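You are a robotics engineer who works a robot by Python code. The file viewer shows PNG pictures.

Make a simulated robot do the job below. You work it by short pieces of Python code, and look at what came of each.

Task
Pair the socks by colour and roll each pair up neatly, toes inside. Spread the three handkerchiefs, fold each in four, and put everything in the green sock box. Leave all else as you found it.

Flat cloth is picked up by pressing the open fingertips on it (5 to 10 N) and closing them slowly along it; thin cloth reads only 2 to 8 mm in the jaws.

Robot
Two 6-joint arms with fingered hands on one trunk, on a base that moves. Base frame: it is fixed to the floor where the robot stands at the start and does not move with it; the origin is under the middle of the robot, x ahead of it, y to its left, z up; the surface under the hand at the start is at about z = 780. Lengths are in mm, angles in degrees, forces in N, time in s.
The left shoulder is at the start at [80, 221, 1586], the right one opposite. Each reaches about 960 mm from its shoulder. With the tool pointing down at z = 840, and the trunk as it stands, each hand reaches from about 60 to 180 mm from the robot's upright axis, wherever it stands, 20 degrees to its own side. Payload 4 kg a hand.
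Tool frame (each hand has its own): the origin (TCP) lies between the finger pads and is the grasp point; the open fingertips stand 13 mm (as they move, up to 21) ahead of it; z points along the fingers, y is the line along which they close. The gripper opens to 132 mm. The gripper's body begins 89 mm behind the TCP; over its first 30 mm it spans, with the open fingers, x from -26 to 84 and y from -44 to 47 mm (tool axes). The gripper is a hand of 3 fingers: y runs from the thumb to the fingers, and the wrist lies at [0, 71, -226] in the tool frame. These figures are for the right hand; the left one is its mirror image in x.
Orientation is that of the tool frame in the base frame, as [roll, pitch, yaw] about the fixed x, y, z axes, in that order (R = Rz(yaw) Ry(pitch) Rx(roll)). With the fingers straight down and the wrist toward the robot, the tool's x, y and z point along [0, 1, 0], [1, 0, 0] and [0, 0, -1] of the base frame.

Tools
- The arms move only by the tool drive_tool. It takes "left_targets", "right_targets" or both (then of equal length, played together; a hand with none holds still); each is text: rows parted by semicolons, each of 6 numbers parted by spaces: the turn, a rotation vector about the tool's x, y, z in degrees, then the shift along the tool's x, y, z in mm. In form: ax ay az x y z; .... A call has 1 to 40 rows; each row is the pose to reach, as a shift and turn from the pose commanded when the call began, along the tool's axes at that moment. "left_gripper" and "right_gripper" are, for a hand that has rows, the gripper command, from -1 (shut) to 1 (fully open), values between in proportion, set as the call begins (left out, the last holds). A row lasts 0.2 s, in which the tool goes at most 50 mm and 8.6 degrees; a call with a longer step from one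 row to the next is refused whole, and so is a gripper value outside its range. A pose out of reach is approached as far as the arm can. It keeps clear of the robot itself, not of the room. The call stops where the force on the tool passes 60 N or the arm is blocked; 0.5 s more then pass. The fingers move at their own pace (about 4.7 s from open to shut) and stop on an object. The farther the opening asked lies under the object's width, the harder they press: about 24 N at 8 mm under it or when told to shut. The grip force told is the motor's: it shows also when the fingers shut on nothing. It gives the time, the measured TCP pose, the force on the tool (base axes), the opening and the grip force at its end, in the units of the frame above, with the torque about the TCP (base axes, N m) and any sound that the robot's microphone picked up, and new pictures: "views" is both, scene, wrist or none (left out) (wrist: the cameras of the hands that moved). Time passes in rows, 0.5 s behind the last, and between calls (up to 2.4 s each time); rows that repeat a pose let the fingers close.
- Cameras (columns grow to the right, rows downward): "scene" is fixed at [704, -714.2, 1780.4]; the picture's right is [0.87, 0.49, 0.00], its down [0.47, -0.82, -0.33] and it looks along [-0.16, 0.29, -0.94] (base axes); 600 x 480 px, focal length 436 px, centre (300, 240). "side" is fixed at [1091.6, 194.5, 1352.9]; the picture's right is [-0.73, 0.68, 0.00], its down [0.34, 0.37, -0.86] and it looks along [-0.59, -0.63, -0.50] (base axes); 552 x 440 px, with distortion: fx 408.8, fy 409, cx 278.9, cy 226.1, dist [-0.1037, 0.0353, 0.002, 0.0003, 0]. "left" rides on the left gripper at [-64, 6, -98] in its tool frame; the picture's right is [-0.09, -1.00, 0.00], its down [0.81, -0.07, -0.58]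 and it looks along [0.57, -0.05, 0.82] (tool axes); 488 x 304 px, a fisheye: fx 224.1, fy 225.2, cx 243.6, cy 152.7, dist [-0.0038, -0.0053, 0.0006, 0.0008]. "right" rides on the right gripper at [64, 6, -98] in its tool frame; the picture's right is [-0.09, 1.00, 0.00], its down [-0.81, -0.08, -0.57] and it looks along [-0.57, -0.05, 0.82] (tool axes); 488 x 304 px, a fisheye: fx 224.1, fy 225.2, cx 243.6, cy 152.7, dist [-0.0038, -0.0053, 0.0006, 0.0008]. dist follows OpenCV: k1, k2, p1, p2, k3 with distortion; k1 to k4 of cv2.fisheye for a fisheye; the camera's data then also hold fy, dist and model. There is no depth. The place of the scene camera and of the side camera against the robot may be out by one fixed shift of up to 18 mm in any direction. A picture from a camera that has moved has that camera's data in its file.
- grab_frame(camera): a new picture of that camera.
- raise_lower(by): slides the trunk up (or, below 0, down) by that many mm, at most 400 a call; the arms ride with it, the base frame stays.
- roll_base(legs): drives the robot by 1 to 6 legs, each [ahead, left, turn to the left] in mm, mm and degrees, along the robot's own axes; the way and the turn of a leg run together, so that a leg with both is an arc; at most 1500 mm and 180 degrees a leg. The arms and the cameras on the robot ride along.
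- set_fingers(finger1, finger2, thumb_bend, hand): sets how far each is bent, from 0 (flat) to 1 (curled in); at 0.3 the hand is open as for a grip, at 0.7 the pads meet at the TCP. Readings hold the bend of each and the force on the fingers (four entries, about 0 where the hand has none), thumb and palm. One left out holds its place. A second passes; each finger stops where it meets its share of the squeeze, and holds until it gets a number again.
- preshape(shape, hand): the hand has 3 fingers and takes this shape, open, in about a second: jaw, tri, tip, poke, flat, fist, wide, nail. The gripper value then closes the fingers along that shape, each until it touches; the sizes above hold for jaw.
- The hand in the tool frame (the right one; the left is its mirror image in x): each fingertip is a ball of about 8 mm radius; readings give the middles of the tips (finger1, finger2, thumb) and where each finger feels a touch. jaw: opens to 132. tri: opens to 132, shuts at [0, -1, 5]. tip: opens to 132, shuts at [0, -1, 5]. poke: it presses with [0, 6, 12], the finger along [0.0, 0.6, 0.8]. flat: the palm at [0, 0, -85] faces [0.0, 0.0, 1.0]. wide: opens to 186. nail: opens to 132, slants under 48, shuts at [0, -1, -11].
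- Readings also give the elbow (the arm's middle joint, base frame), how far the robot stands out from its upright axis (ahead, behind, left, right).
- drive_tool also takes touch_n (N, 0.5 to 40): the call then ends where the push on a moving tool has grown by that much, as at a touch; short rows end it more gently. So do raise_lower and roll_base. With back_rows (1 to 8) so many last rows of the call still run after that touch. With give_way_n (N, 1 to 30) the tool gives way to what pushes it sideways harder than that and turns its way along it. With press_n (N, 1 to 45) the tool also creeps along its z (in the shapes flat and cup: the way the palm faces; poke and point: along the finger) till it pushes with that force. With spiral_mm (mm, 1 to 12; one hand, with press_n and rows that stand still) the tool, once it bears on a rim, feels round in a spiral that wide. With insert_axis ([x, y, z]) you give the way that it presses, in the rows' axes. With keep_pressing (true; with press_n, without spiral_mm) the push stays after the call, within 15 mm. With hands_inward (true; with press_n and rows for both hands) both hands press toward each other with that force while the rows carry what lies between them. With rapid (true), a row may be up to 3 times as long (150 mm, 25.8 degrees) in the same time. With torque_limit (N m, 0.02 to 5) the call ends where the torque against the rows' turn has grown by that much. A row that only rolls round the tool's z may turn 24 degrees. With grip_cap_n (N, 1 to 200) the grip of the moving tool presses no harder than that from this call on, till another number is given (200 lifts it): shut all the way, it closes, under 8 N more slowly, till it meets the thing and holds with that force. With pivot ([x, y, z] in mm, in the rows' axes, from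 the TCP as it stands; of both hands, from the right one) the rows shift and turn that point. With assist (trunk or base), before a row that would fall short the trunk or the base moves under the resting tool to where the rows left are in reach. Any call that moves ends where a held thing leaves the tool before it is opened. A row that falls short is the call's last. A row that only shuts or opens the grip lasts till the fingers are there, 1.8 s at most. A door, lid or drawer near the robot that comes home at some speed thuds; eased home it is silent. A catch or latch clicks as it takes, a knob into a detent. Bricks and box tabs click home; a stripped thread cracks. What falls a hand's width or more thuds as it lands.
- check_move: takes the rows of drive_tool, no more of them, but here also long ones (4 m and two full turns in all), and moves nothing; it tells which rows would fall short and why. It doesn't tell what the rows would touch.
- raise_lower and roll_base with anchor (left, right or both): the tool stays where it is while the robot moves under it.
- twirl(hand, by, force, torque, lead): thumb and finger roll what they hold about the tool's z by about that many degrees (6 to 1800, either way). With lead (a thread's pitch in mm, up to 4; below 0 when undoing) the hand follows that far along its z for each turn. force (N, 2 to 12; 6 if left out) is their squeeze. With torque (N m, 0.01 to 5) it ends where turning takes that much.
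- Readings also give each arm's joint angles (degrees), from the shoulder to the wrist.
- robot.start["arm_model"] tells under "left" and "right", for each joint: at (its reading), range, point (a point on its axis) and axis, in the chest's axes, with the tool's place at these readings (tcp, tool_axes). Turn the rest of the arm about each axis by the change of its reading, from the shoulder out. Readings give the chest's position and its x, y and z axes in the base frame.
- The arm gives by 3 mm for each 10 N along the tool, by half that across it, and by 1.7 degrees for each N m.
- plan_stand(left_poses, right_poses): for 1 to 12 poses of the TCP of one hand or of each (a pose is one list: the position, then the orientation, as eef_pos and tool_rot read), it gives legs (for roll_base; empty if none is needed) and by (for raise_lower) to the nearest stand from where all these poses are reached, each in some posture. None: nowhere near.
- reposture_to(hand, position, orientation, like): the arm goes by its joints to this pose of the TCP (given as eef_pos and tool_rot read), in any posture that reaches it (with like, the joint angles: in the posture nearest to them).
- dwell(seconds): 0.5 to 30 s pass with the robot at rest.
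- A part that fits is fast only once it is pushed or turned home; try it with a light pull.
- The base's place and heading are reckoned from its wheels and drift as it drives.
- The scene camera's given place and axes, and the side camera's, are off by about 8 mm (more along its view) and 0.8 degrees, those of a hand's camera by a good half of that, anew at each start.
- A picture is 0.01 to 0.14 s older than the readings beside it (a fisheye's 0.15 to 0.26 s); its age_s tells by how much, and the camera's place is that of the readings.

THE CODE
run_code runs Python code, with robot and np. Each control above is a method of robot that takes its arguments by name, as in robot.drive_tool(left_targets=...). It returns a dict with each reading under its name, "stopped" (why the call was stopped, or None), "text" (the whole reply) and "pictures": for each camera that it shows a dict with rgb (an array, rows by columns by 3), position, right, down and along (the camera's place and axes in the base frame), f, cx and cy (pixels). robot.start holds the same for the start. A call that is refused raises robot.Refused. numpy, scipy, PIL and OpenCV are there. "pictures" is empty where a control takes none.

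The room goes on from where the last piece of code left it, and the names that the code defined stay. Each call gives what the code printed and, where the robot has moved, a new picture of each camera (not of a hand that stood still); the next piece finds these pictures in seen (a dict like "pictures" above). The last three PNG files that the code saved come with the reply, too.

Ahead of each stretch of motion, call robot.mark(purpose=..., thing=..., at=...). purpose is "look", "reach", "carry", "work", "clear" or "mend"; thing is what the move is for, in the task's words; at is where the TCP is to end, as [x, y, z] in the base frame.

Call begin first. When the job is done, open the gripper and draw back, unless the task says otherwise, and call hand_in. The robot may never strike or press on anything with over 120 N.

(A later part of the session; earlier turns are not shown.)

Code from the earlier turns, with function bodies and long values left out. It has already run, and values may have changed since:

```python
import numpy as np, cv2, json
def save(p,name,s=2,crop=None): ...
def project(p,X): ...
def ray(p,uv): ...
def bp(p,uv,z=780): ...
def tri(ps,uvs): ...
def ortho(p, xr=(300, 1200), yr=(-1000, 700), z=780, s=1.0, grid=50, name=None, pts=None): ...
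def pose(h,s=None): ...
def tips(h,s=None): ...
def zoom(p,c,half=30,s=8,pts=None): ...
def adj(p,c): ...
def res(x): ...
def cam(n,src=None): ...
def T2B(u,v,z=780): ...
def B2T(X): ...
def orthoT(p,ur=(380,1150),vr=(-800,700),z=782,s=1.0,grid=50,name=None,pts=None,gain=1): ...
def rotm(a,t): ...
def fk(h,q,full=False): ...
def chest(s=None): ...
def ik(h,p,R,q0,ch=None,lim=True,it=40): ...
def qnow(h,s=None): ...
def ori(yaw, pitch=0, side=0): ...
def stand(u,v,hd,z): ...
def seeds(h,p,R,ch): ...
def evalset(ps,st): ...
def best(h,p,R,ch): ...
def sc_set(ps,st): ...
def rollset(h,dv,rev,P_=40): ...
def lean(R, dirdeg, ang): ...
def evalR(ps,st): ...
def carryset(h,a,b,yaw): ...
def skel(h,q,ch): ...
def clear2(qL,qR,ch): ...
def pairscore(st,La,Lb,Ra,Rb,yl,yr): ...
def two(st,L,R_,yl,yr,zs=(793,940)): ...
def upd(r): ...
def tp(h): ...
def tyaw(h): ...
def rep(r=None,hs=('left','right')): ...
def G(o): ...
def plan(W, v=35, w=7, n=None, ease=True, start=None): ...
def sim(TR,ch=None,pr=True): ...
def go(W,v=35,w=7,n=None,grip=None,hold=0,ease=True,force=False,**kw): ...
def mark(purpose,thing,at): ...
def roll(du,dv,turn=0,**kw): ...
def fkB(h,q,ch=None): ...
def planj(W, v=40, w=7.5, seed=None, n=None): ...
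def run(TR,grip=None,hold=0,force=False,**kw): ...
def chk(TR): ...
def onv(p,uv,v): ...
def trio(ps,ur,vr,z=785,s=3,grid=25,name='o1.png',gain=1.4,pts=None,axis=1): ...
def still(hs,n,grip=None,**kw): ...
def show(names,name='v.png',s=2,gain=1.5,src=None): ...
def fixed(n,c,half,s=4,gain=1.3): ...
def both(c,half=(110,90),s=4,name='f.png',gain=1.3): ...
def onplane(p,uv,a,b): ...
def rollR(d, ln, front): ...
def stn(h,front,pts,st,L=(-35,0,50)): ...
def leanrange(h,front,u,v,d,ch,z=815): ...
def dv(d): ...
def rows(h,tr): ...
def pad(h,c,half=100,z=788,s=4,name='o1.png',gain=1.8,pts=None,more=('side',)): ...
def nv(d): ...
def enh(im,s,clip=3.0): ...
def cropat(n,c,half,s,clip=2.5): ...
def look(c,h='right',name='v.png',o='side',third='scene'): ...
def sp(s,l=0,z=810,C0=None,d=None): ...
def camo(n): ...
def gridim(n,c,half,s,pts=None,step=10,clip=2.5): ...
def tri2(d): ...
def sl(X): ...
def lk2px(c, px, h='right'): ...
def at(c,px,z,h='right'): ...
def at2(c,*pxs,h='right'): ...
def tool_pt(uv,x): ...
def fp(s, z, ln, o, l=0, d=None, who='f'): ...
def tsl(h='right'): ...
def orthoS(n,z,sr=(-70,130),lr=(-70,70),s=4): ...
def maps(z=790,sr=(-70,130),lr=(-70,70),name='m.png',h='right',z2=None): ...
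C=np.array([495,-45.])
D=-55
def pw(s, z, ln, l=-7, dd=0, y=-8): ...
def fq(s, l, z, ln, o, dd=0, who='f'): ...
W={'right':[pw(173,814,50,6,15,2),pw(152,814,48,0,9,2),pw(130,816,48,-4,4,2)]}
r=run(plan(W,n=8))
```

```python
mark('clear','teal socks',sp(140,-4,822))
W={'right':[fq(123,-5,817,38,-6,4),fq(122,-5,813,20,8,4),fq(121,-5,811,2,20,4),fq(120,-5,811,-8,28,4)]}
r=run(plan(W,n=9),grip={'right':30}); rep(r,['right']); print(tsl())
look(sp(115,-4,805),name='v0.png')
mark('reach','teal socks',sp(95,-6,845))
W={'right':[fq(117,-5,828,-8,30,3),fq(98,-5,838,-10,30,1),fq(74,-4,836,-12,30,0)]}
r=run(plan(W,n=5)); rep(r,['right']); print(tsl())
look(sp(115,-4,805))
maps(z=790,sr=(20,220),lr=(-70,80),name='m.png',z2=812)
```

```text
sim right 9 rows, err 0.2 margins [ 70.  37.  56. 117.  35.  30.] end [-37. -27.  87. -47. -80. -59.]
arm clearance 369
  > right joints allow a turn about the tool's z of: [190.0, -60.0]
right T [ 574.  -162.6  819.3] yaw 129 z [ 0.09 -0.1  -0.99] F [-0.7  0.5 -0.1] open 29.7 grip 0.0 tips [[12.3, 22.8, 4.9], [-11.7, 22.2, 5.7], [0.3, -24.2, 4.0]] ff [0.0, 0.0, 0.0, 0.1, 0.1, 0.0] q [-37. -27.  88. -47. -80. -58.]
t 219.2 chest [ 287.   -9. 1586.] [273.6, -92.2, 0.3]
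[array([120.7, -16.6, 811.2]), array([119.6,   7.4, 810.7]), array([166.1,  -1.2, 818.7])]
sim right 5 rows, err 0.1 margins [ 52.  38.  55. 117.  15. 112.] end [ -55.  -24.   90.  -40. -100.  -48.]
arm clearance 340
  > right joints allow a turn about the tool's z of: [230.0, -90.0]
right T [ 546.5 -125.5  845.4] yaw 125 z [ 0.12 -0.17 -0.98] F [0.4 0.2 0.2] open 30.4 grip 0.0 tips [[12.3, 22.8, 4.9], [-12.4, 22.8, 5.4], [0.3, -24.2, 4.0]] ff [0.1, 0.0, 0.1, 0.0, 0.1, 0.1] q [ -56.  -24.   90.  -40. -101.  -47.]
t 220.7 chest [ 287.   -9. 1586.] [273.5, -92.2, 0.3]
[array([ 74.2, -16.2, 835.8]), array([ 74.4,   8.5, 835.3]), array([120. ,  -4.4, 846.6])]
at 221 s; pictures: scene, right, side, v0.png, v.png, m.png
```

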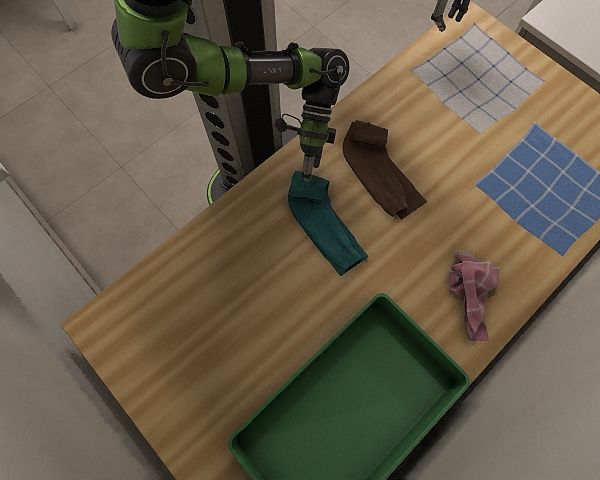

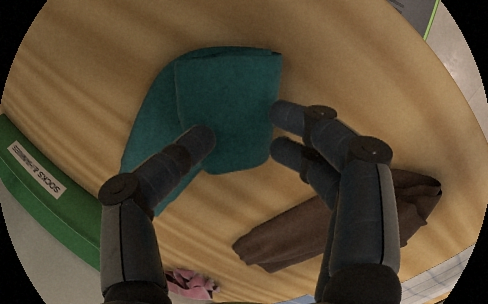

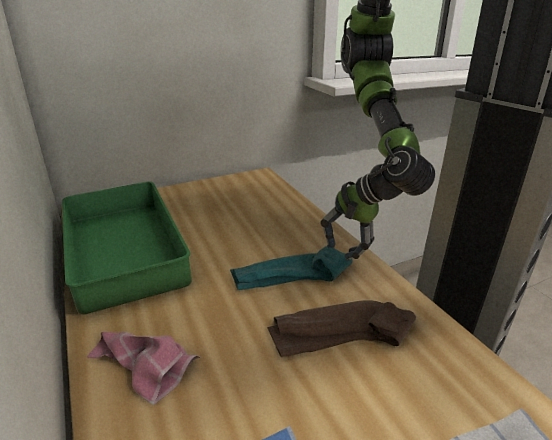

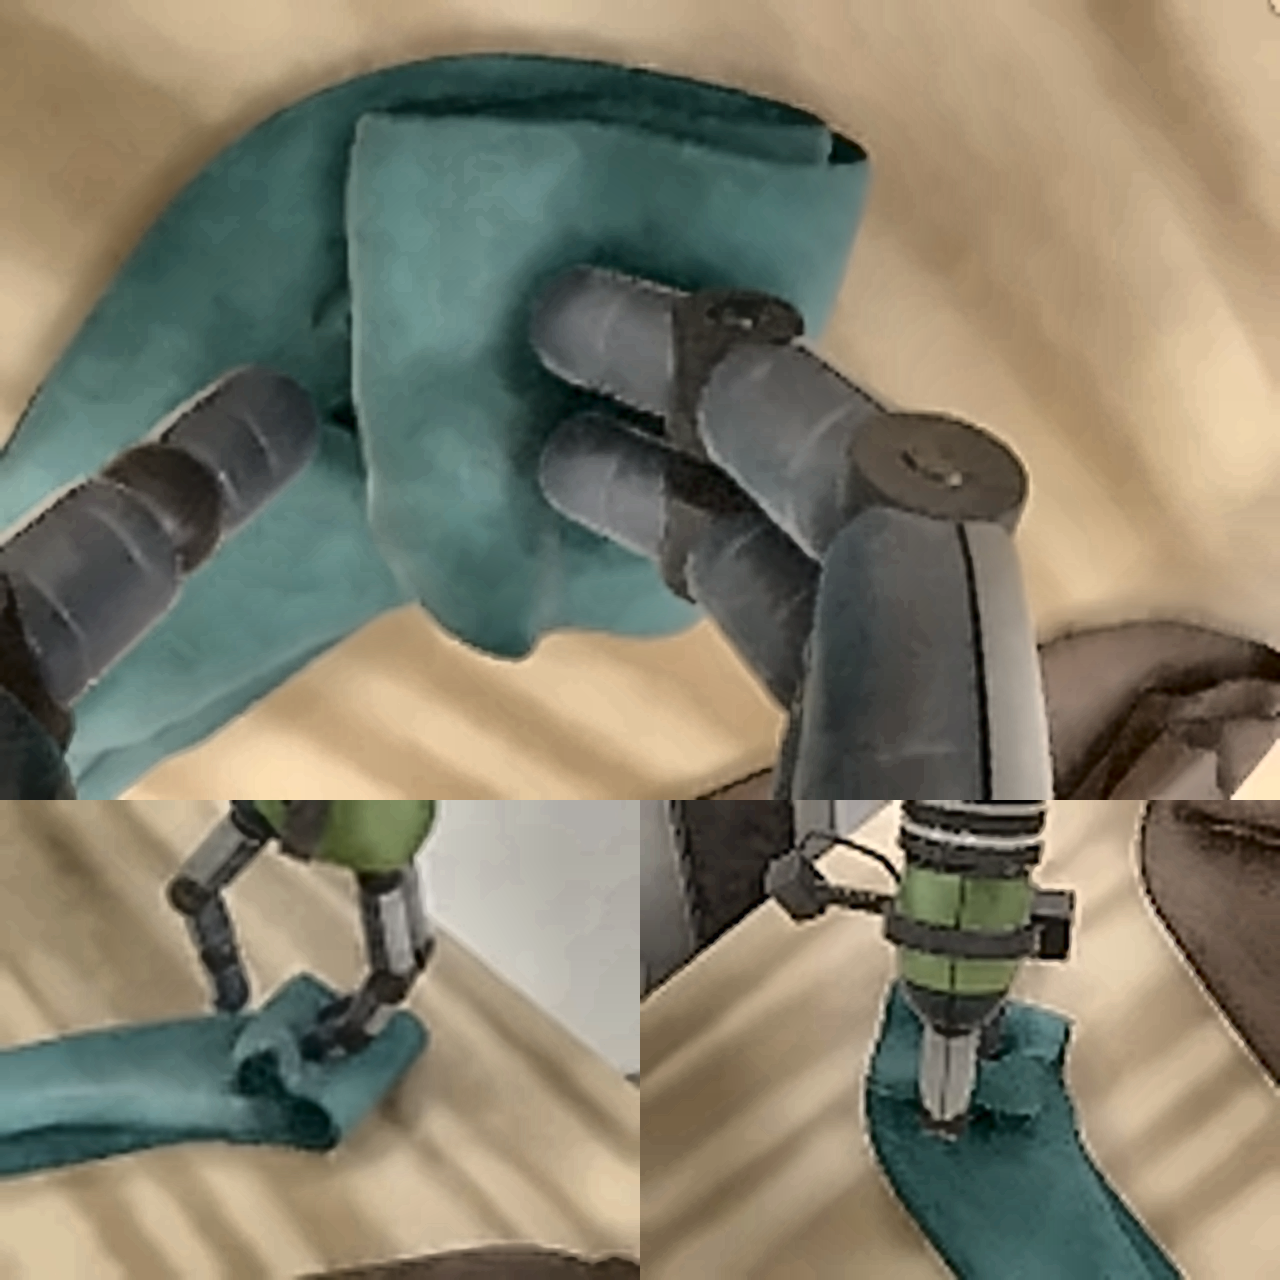

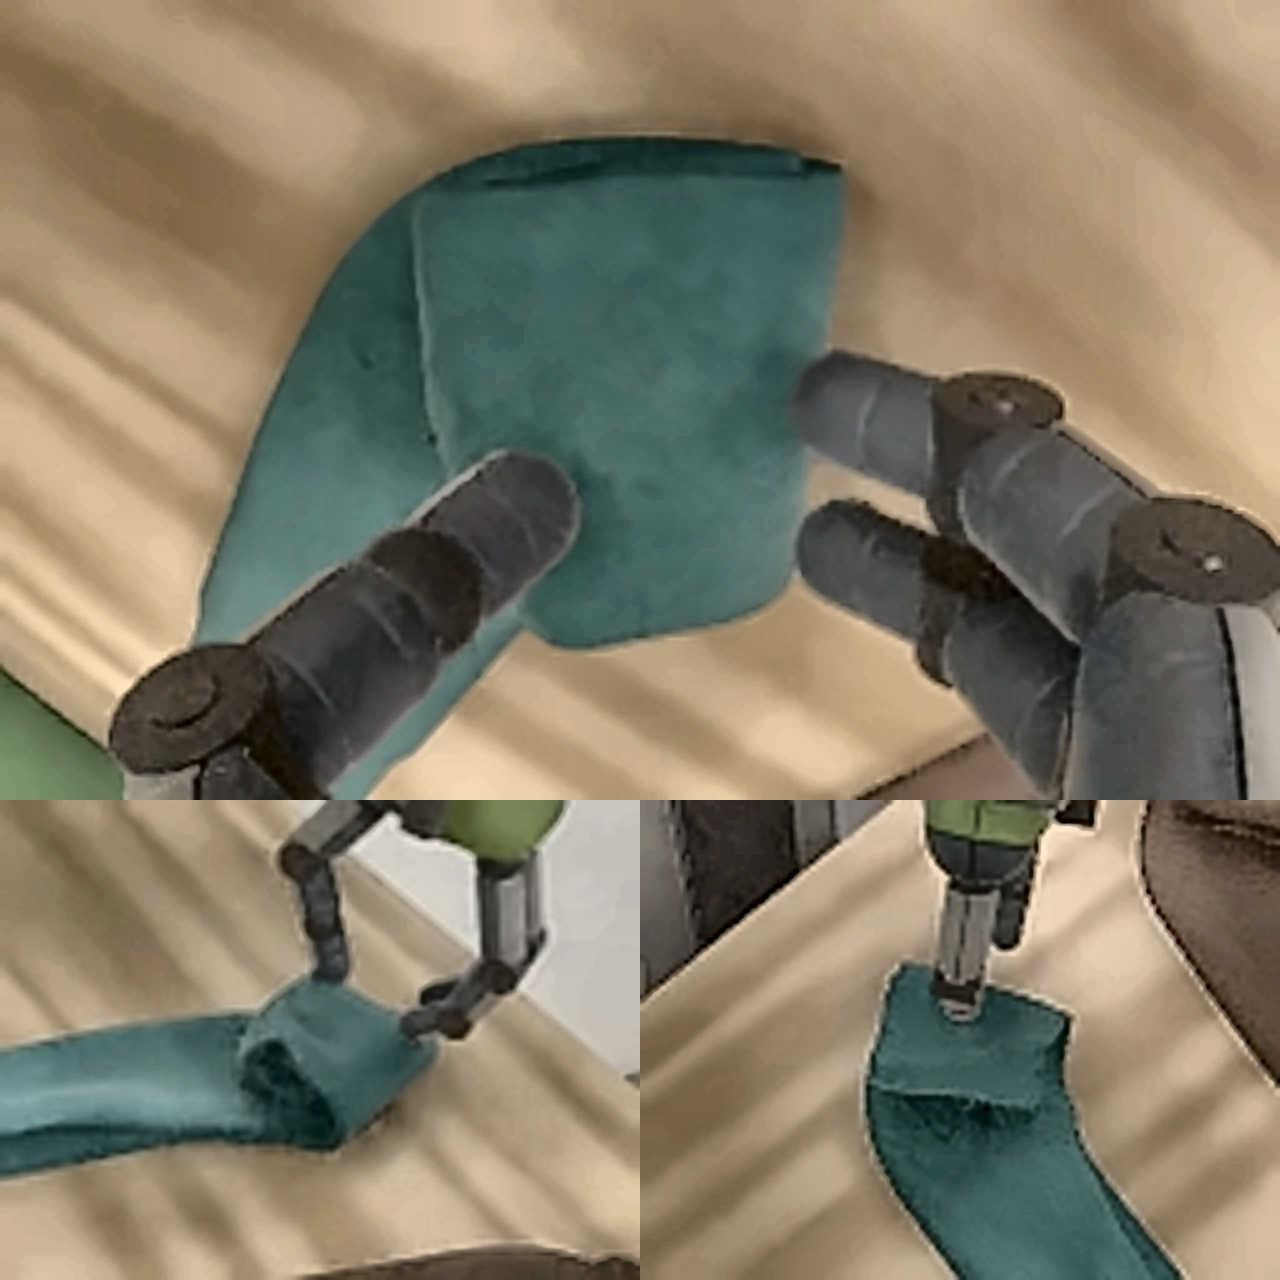

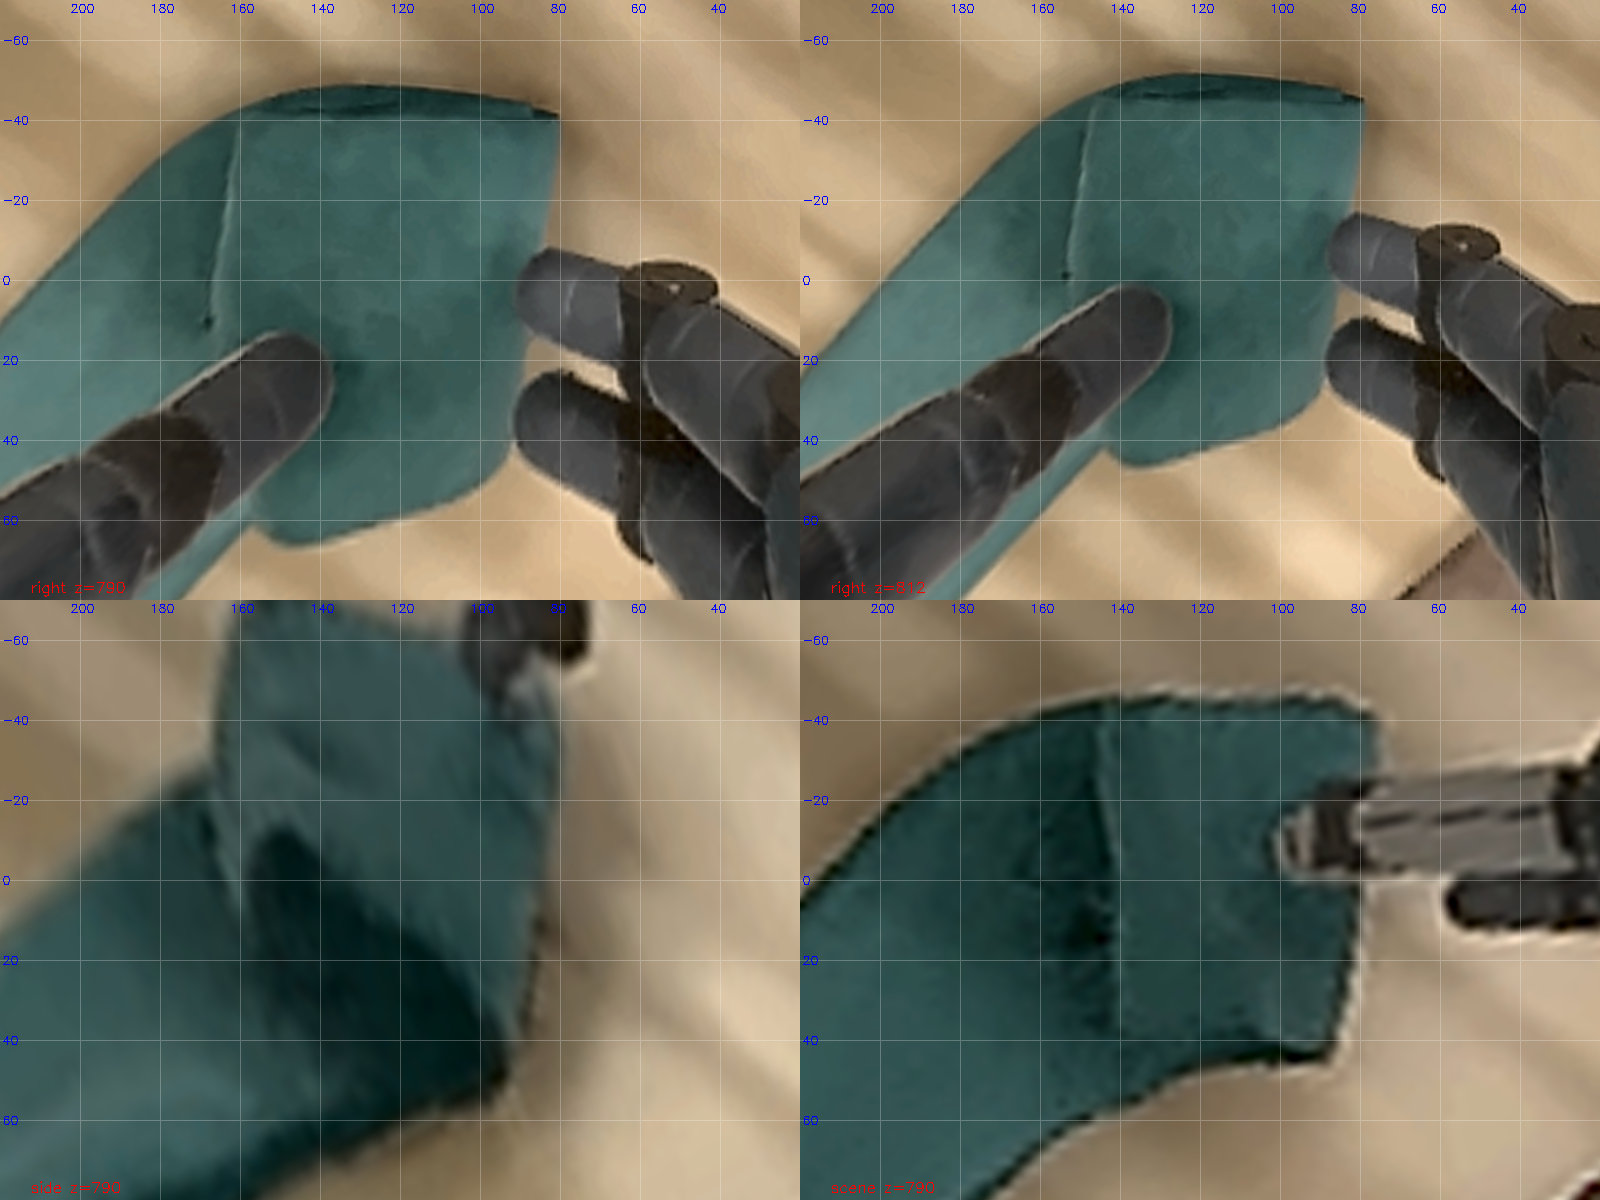

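```python
p=camo('scene')
def orthoS2(p,z,sr,lr,s=3):
    ss=np.arange(sr[0],sr[1],1/s); ll=np.arange(lr[1],lr[0],-1/s)
    Sg,Lg=np.meshgrid(ss,ll); d=np.array([np.cos(np.radians(D)),np.sin(np.radians(D))]); n=np.array([-d[1],d[0]])
    U=C[0]+Sg*d[0]+Lg*n[0]; V=C[1]+Sg*d[1]+Lg*n[1]
    a=np.radians(-16.7)
    return U,V
trio([p],(430,860),(-300,230),785,2,50,'s.png')
mark('mend','teal socks',sp(148,-3,805))
W={'right':[fq(100,-4,843,0,30,0),fq(126,-3,841,18,30,0)]}
r=run(plan(W,n=6)); rep(r,['right']); print(tsl())
look(sp(150,-4,800))
maps(z=795,sr=(40,240),lr=(-70,80),name='m.png',z2=812)
```

```text
sim right 6 rows, err 0.2 margins [ 57.  35.  49. 124.  19.  66.] end [   7.  -28.   96.  -23.  -60. -106.]
arm clearance 353
  > right joints allow a turn about the tool's z of: [100.0, -20.0]
right T [ 577.8 -169.   838.8] yaw 125 z [-0.18  0.26 -0.95] F [ 0.8  0.  -0.4] open 30.4 grip 0.1 tips [[12.3, 22.8, 4.9], [-12.4, 22.8, 5.4], [0.3, -24.2, 4.0]] ff [0.0, 0.1, 0.0, 0.1, 0.0, 0.0] q [   7.  -29.   97.  -23.  -60. -105.]
t 222.6 chest [ 287.   -9. 1586.] [273.6, -92.2, 0.3]
[array([125.9, -15.6, 841.2]), array([125.7,   9.1, 840.8]), array([170.8,  -3.5, 827.5])]
at 223 s; pictures: scene, right, side, s.png, v.png, m.png
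```

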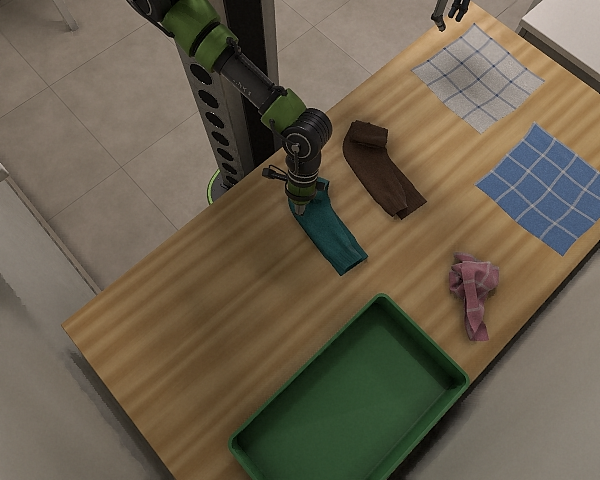

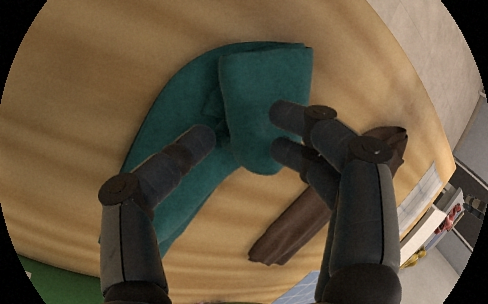

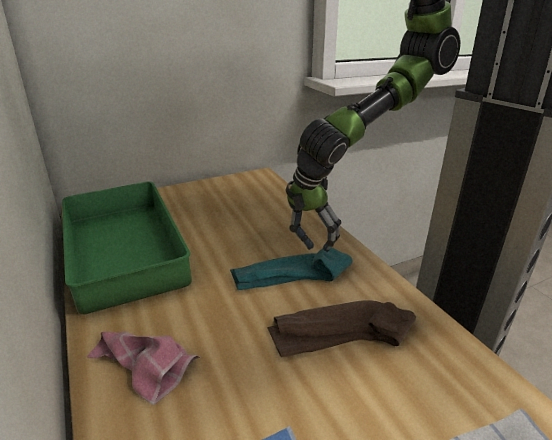

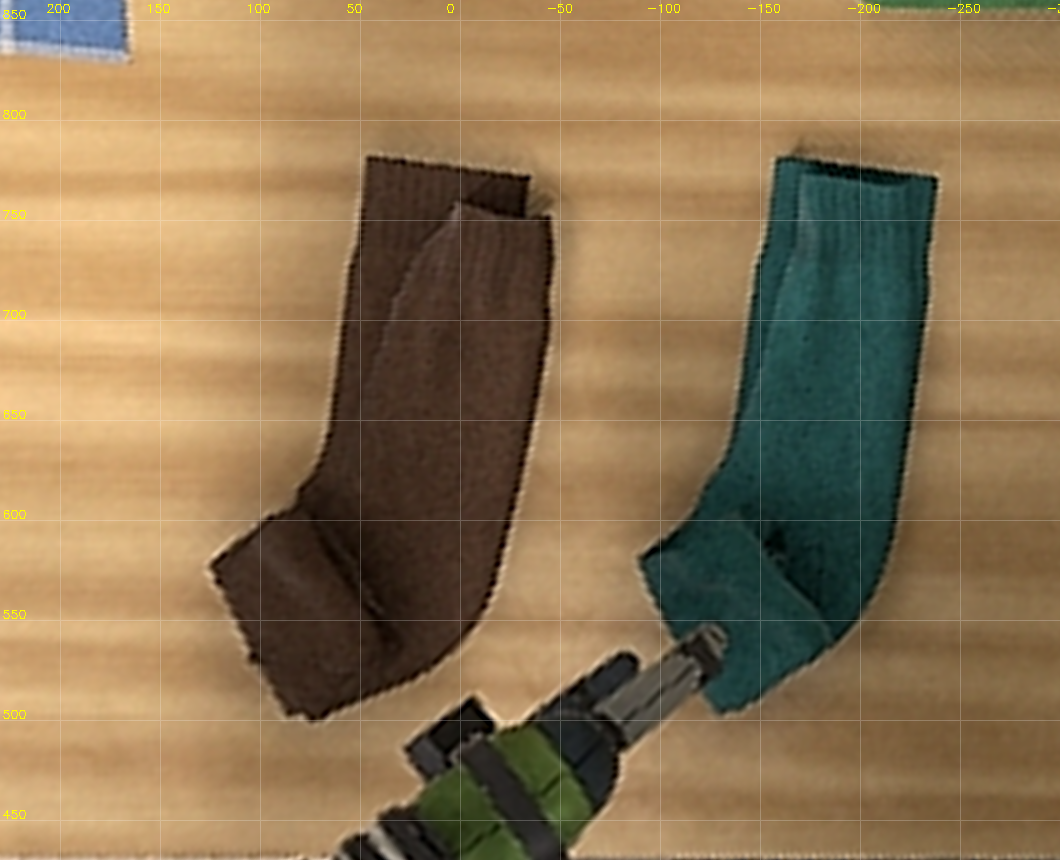

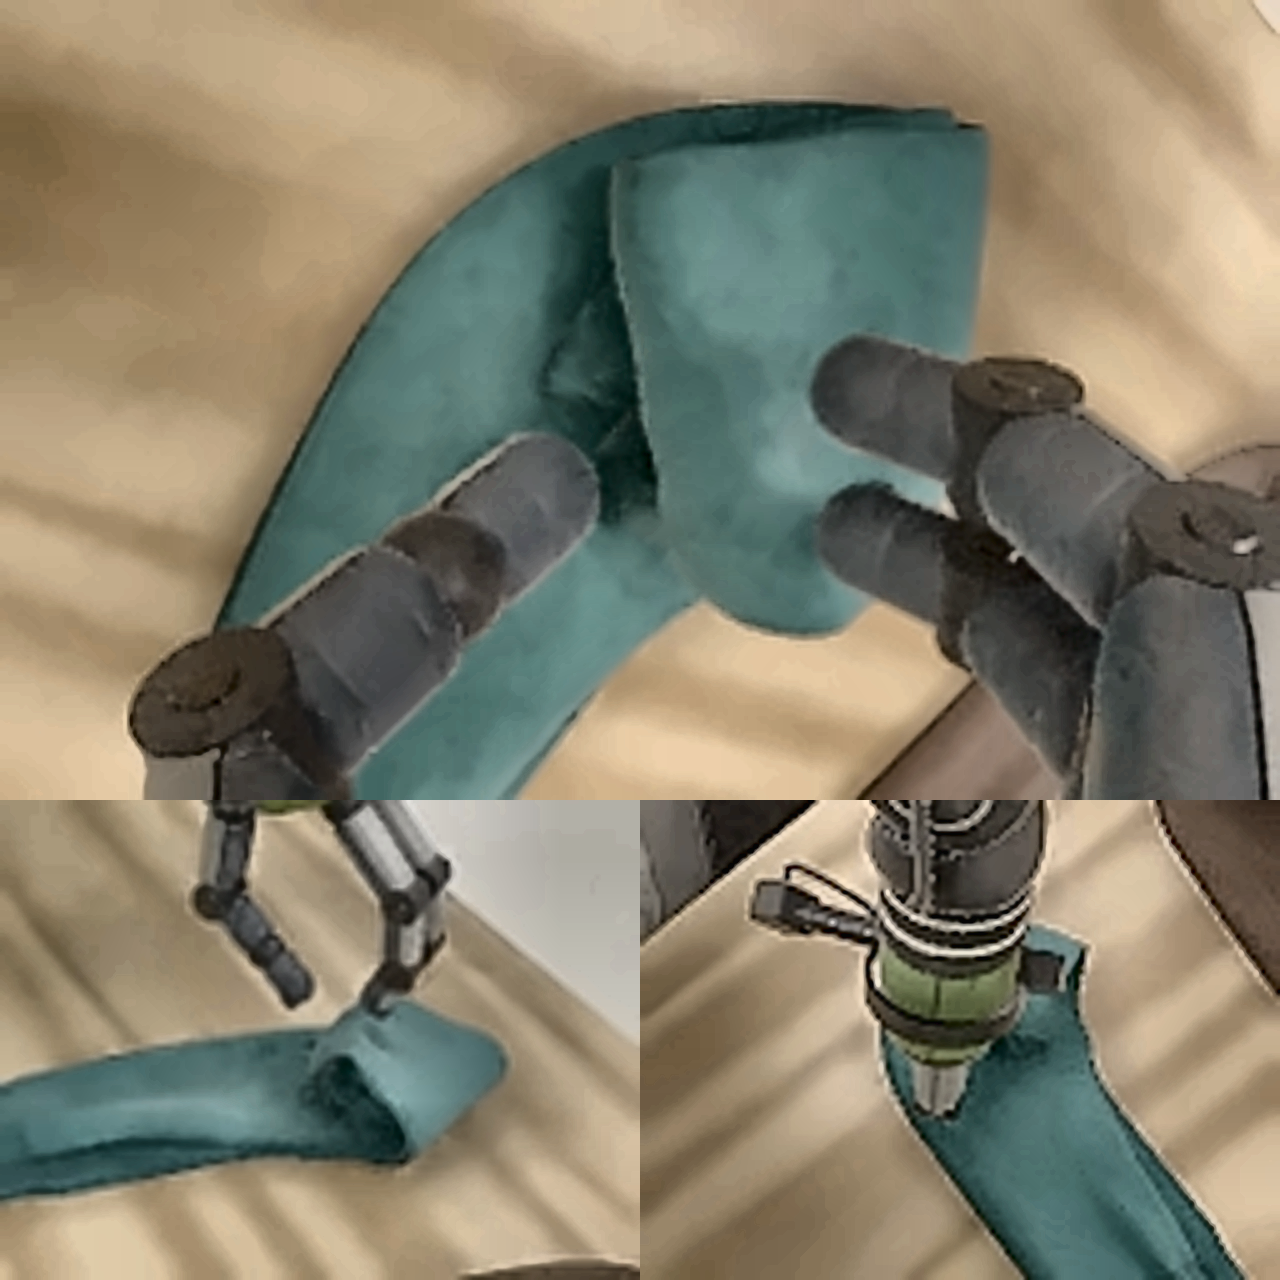

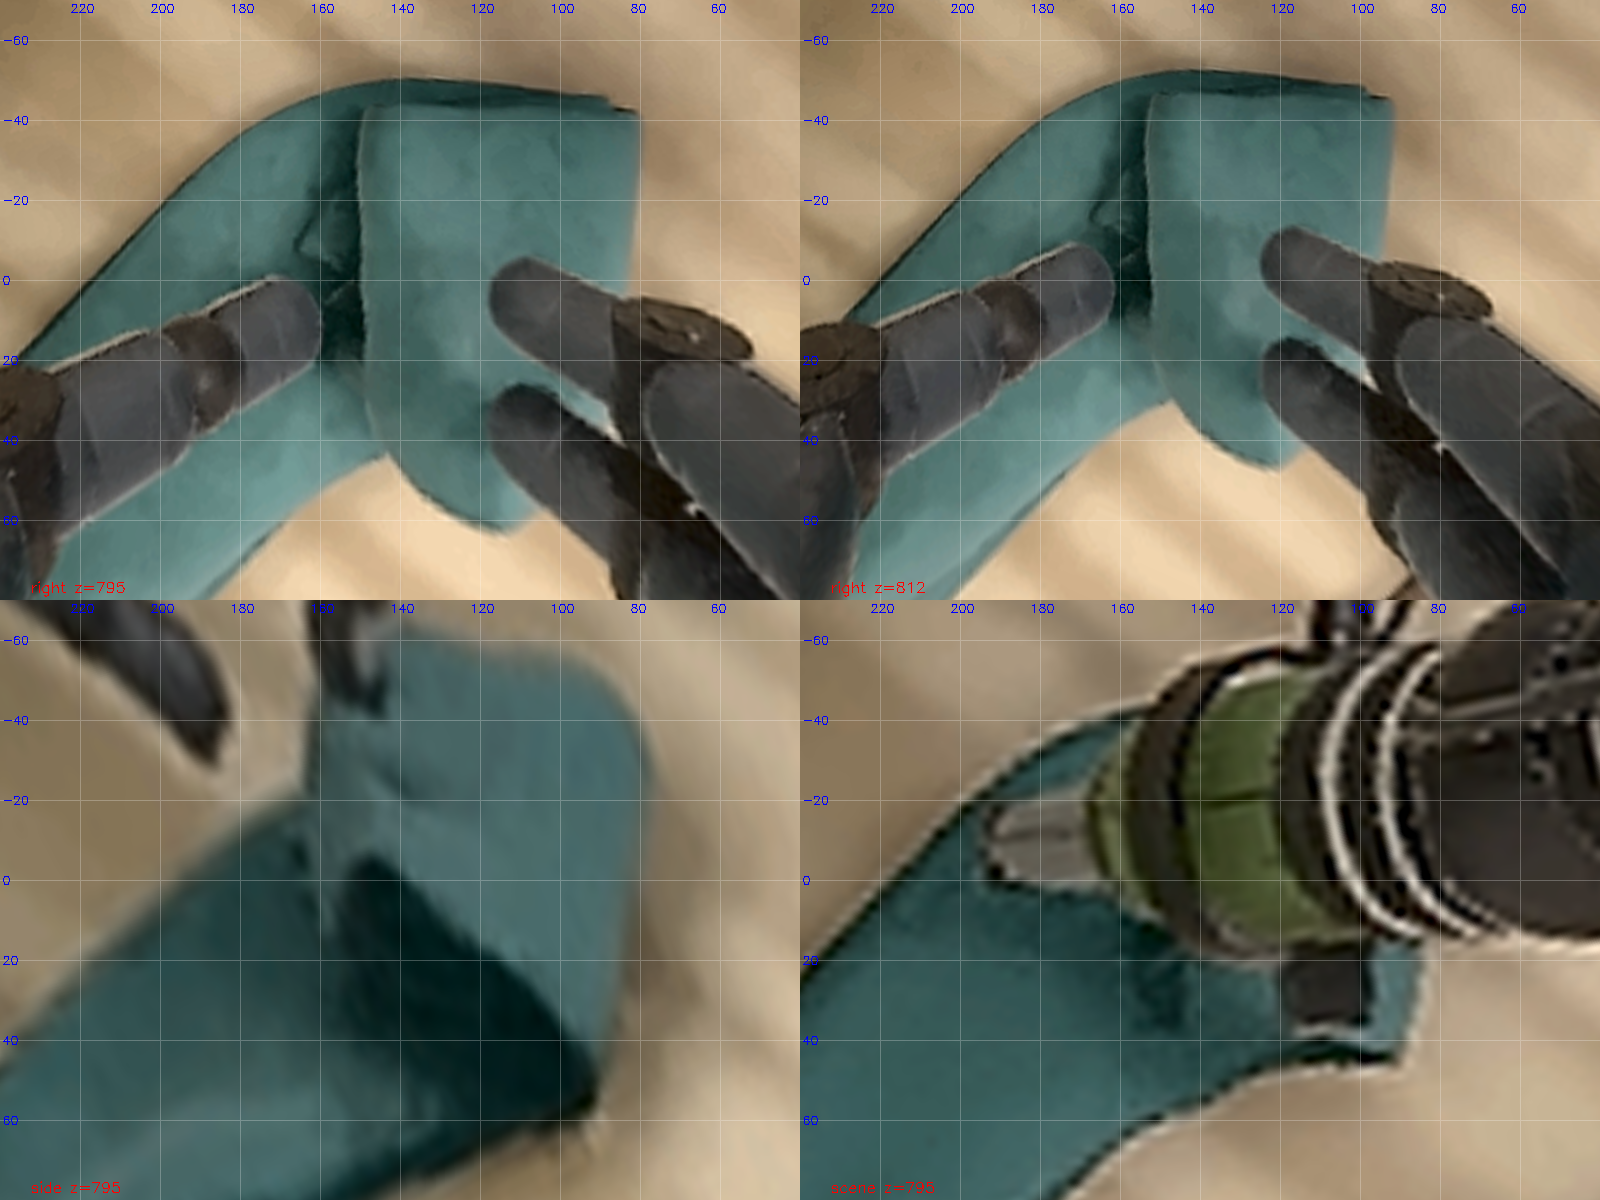

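```python
W={'right':[fq(168,0,808,19,30,0,'t'),fq(167,1,793,19,30,0,'t')]}
r=run(plan(W,n=4)); rep(r,['right']); print(tsl())
look(sp(150,-2,800),name='v0.png')
```

```text
sim right 4 rows, err 0.2 margins [100.  38.  52. 141.  55.  67.] end [   7.  -25.   88.  -23.  -56. -104.]
arm clearance 396
  > right joints allow a turn about the tool's z of: [280.0, -30.0]
right T [ 580.7 -164.9  805. ] yaw 125 z [-0.19  0.26 -0.95] F [ 0.3 -0.7  4.2] open 30.4 grip 0.2 tips [[12.3, 22.8, 4.9], [-12.4, 22.8, 5.4], [0.1, -22.8, 3.5]] ff [0.0, 0.0, 0.0, 0.1, 0.1, 0.1] q [   7.  -25.   88.  -23.  -56. -103.]
t 223.8 chest [ 287.   -9. 1586.] [273.5, -92.2, 0.3]
[array([124.2, -10.8, 807.8]), array([124.1,  13.9, 807.2]), array([167.8,   1.2, 794.3])]
at 224 s; pictures: scene, right, side, v0.png
```

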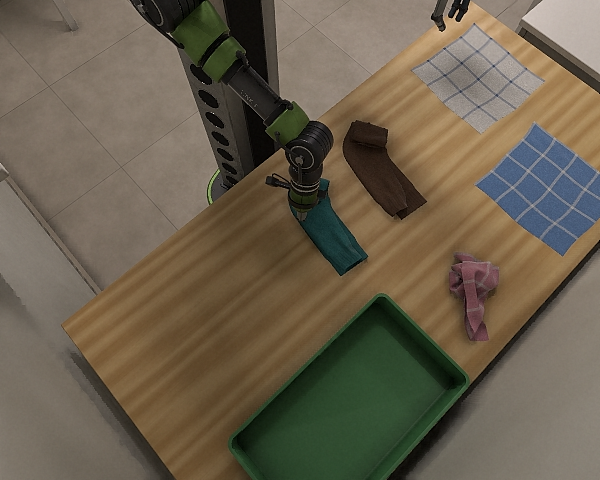

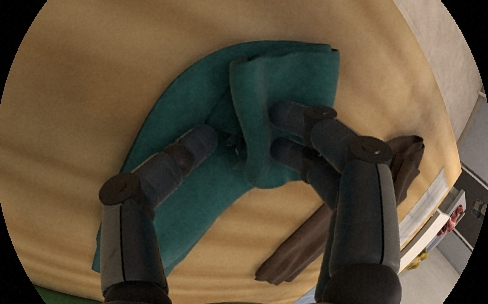

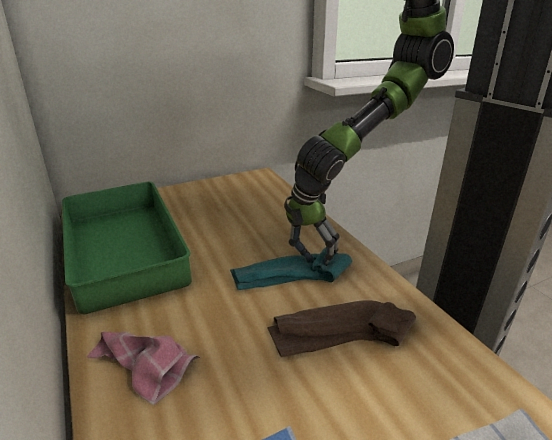

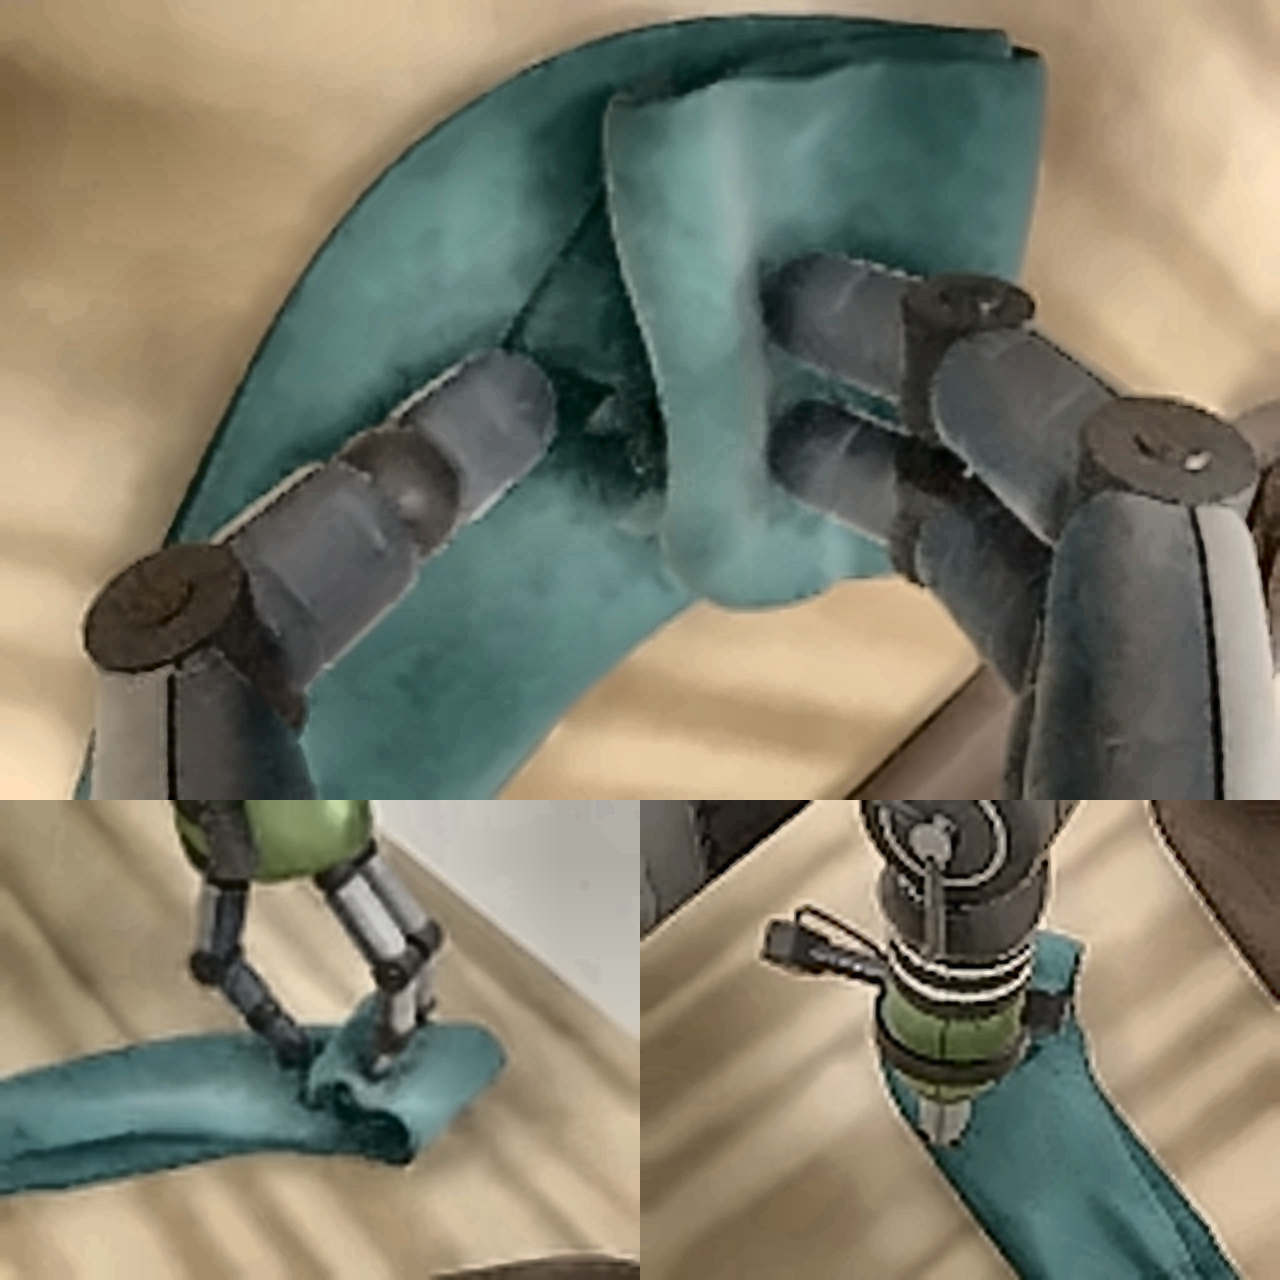

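```python
W={'right':[fq(167,1,794,20,0,0,'t')]}
r=run(plan(W,n=6,ease=False),grip={'right':0},hold=2); rep(r,['right']); print(tsl())
look(sp(150,-2,800),name='v0.png')
```

```text
sim right 6 rows, err 0.1 margins [ 94.  41.  59. 141.  59.  62.] end [  13.  -24.   86.  -21.  -54. -110.]
arm clearance 386
  > right joints allow a turn about the tool's z of: [300.0, -20.0]
right T [ 587.1 -174.5  801.5] yaw 125 z [-0.2   0.29 -0.94] F [-1.1  1.7  7.8] open 0.0 grip 23.6 tips [[12.1, 9.4, 6.4], [-12.5, 12.4, 6.6], [0.1, -3.7, 3.3]] ff [0.0, 0.1, 0.1, 0.0, 0.0, 0.0] q [  12.  -24.   87.  -21.  -54. -110.]
t 226.5 chest [ 286.   -8. 1586.] [273.5, -92.2, 0.3]
[array([147.9, -10.9, 798.7]), array([145.1,  13.7, 799.7]), array([161.3,   1.1, 797.1])]
at 227 s; pictures: scene, right, side, v0.png
```

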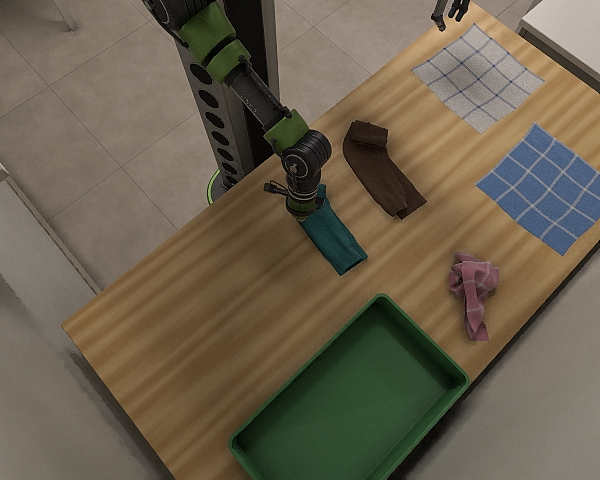

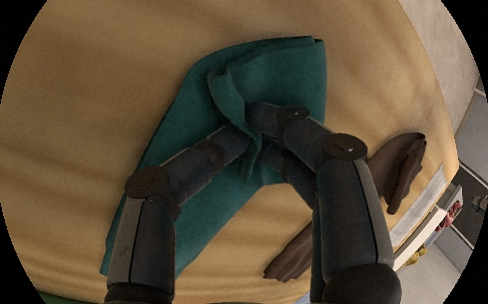

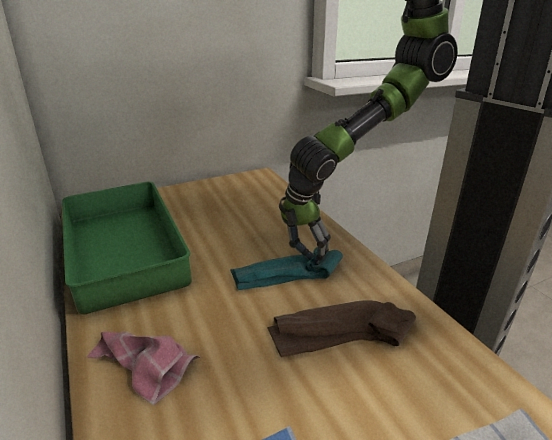

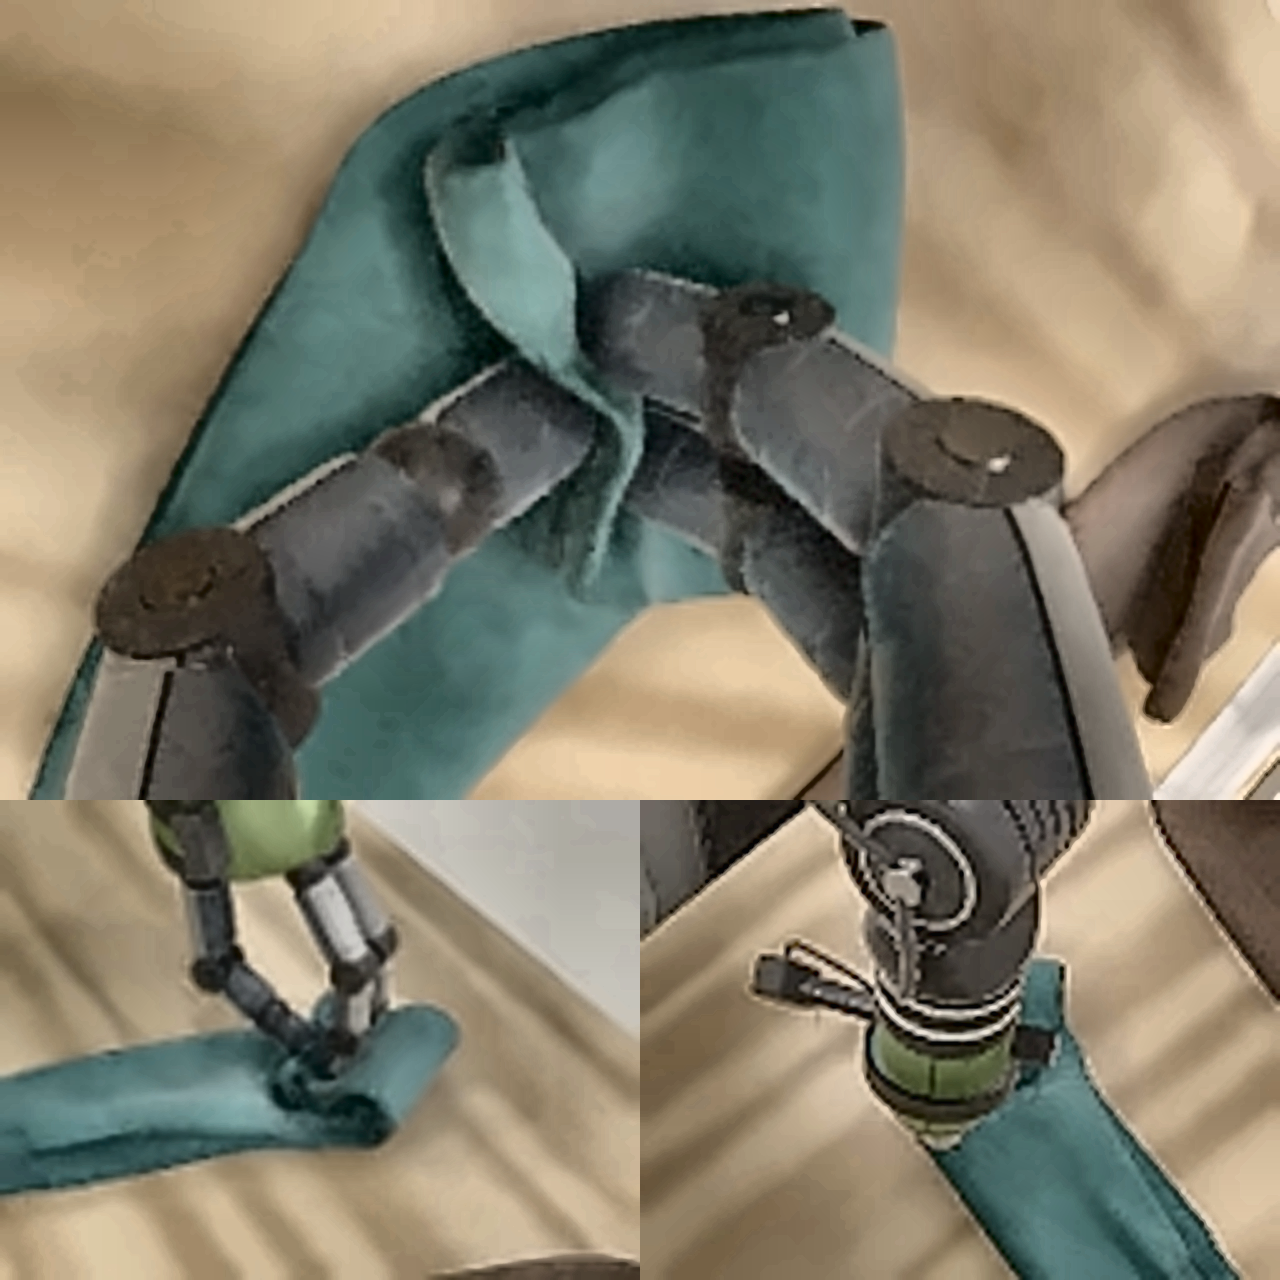

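```python
print(sl(B2T(pose('right')[0]+pose('right')[1]@np.array([0,3,4.5]))))
W={'right':[pw(152,812,26,1,0,3),pw(136,828,42,0,0,3)]}
r=run(plan(W,n=6)); rep(r,['right']); print(tsl())
look(sp(135,0,805))
maps(z=795,sr=(40,240),lr=(-70,80),name='m.png',z2=815)
```

```text
[154.6   1.2 798.3]
sim right 6 rows, err 0.3 margins [ 78.  42.  59. 146.  48.  34.] end [  29.  -19.   84.    2.  -67. -138.]
arm clearance 365
  > right joints allow a turn about the tool's z of: [90.0, -20.0]
right T [ 576.3 -162.   827.4] yaw 125 z [-0.38  0.55 -0.75] F [ 0.2 -1.2 -2. ] open 0.0 grip 24.1 tips [[12.2, 7.5, 5.4], [-11.9, 10.4, 6.8], [0.1, -3.7, 3.3]] ff [0.0, 0.1, 0.0, 0.0, 0.1, 0.1] q [  29.  -19.   85.    2.  -67. -138.]
t 228.2 chest [ 288.   -9. 1586.] [273.5, -92.2, 0.3]
[array([133.3, -12.8, 828.3]), array([130.2,  11.3, 829.3]), array([ 1.430e+02, -6.000e-01,  8.225e+02])]
at 230 s; pictures: scene, right, side, v.png, m.png
```

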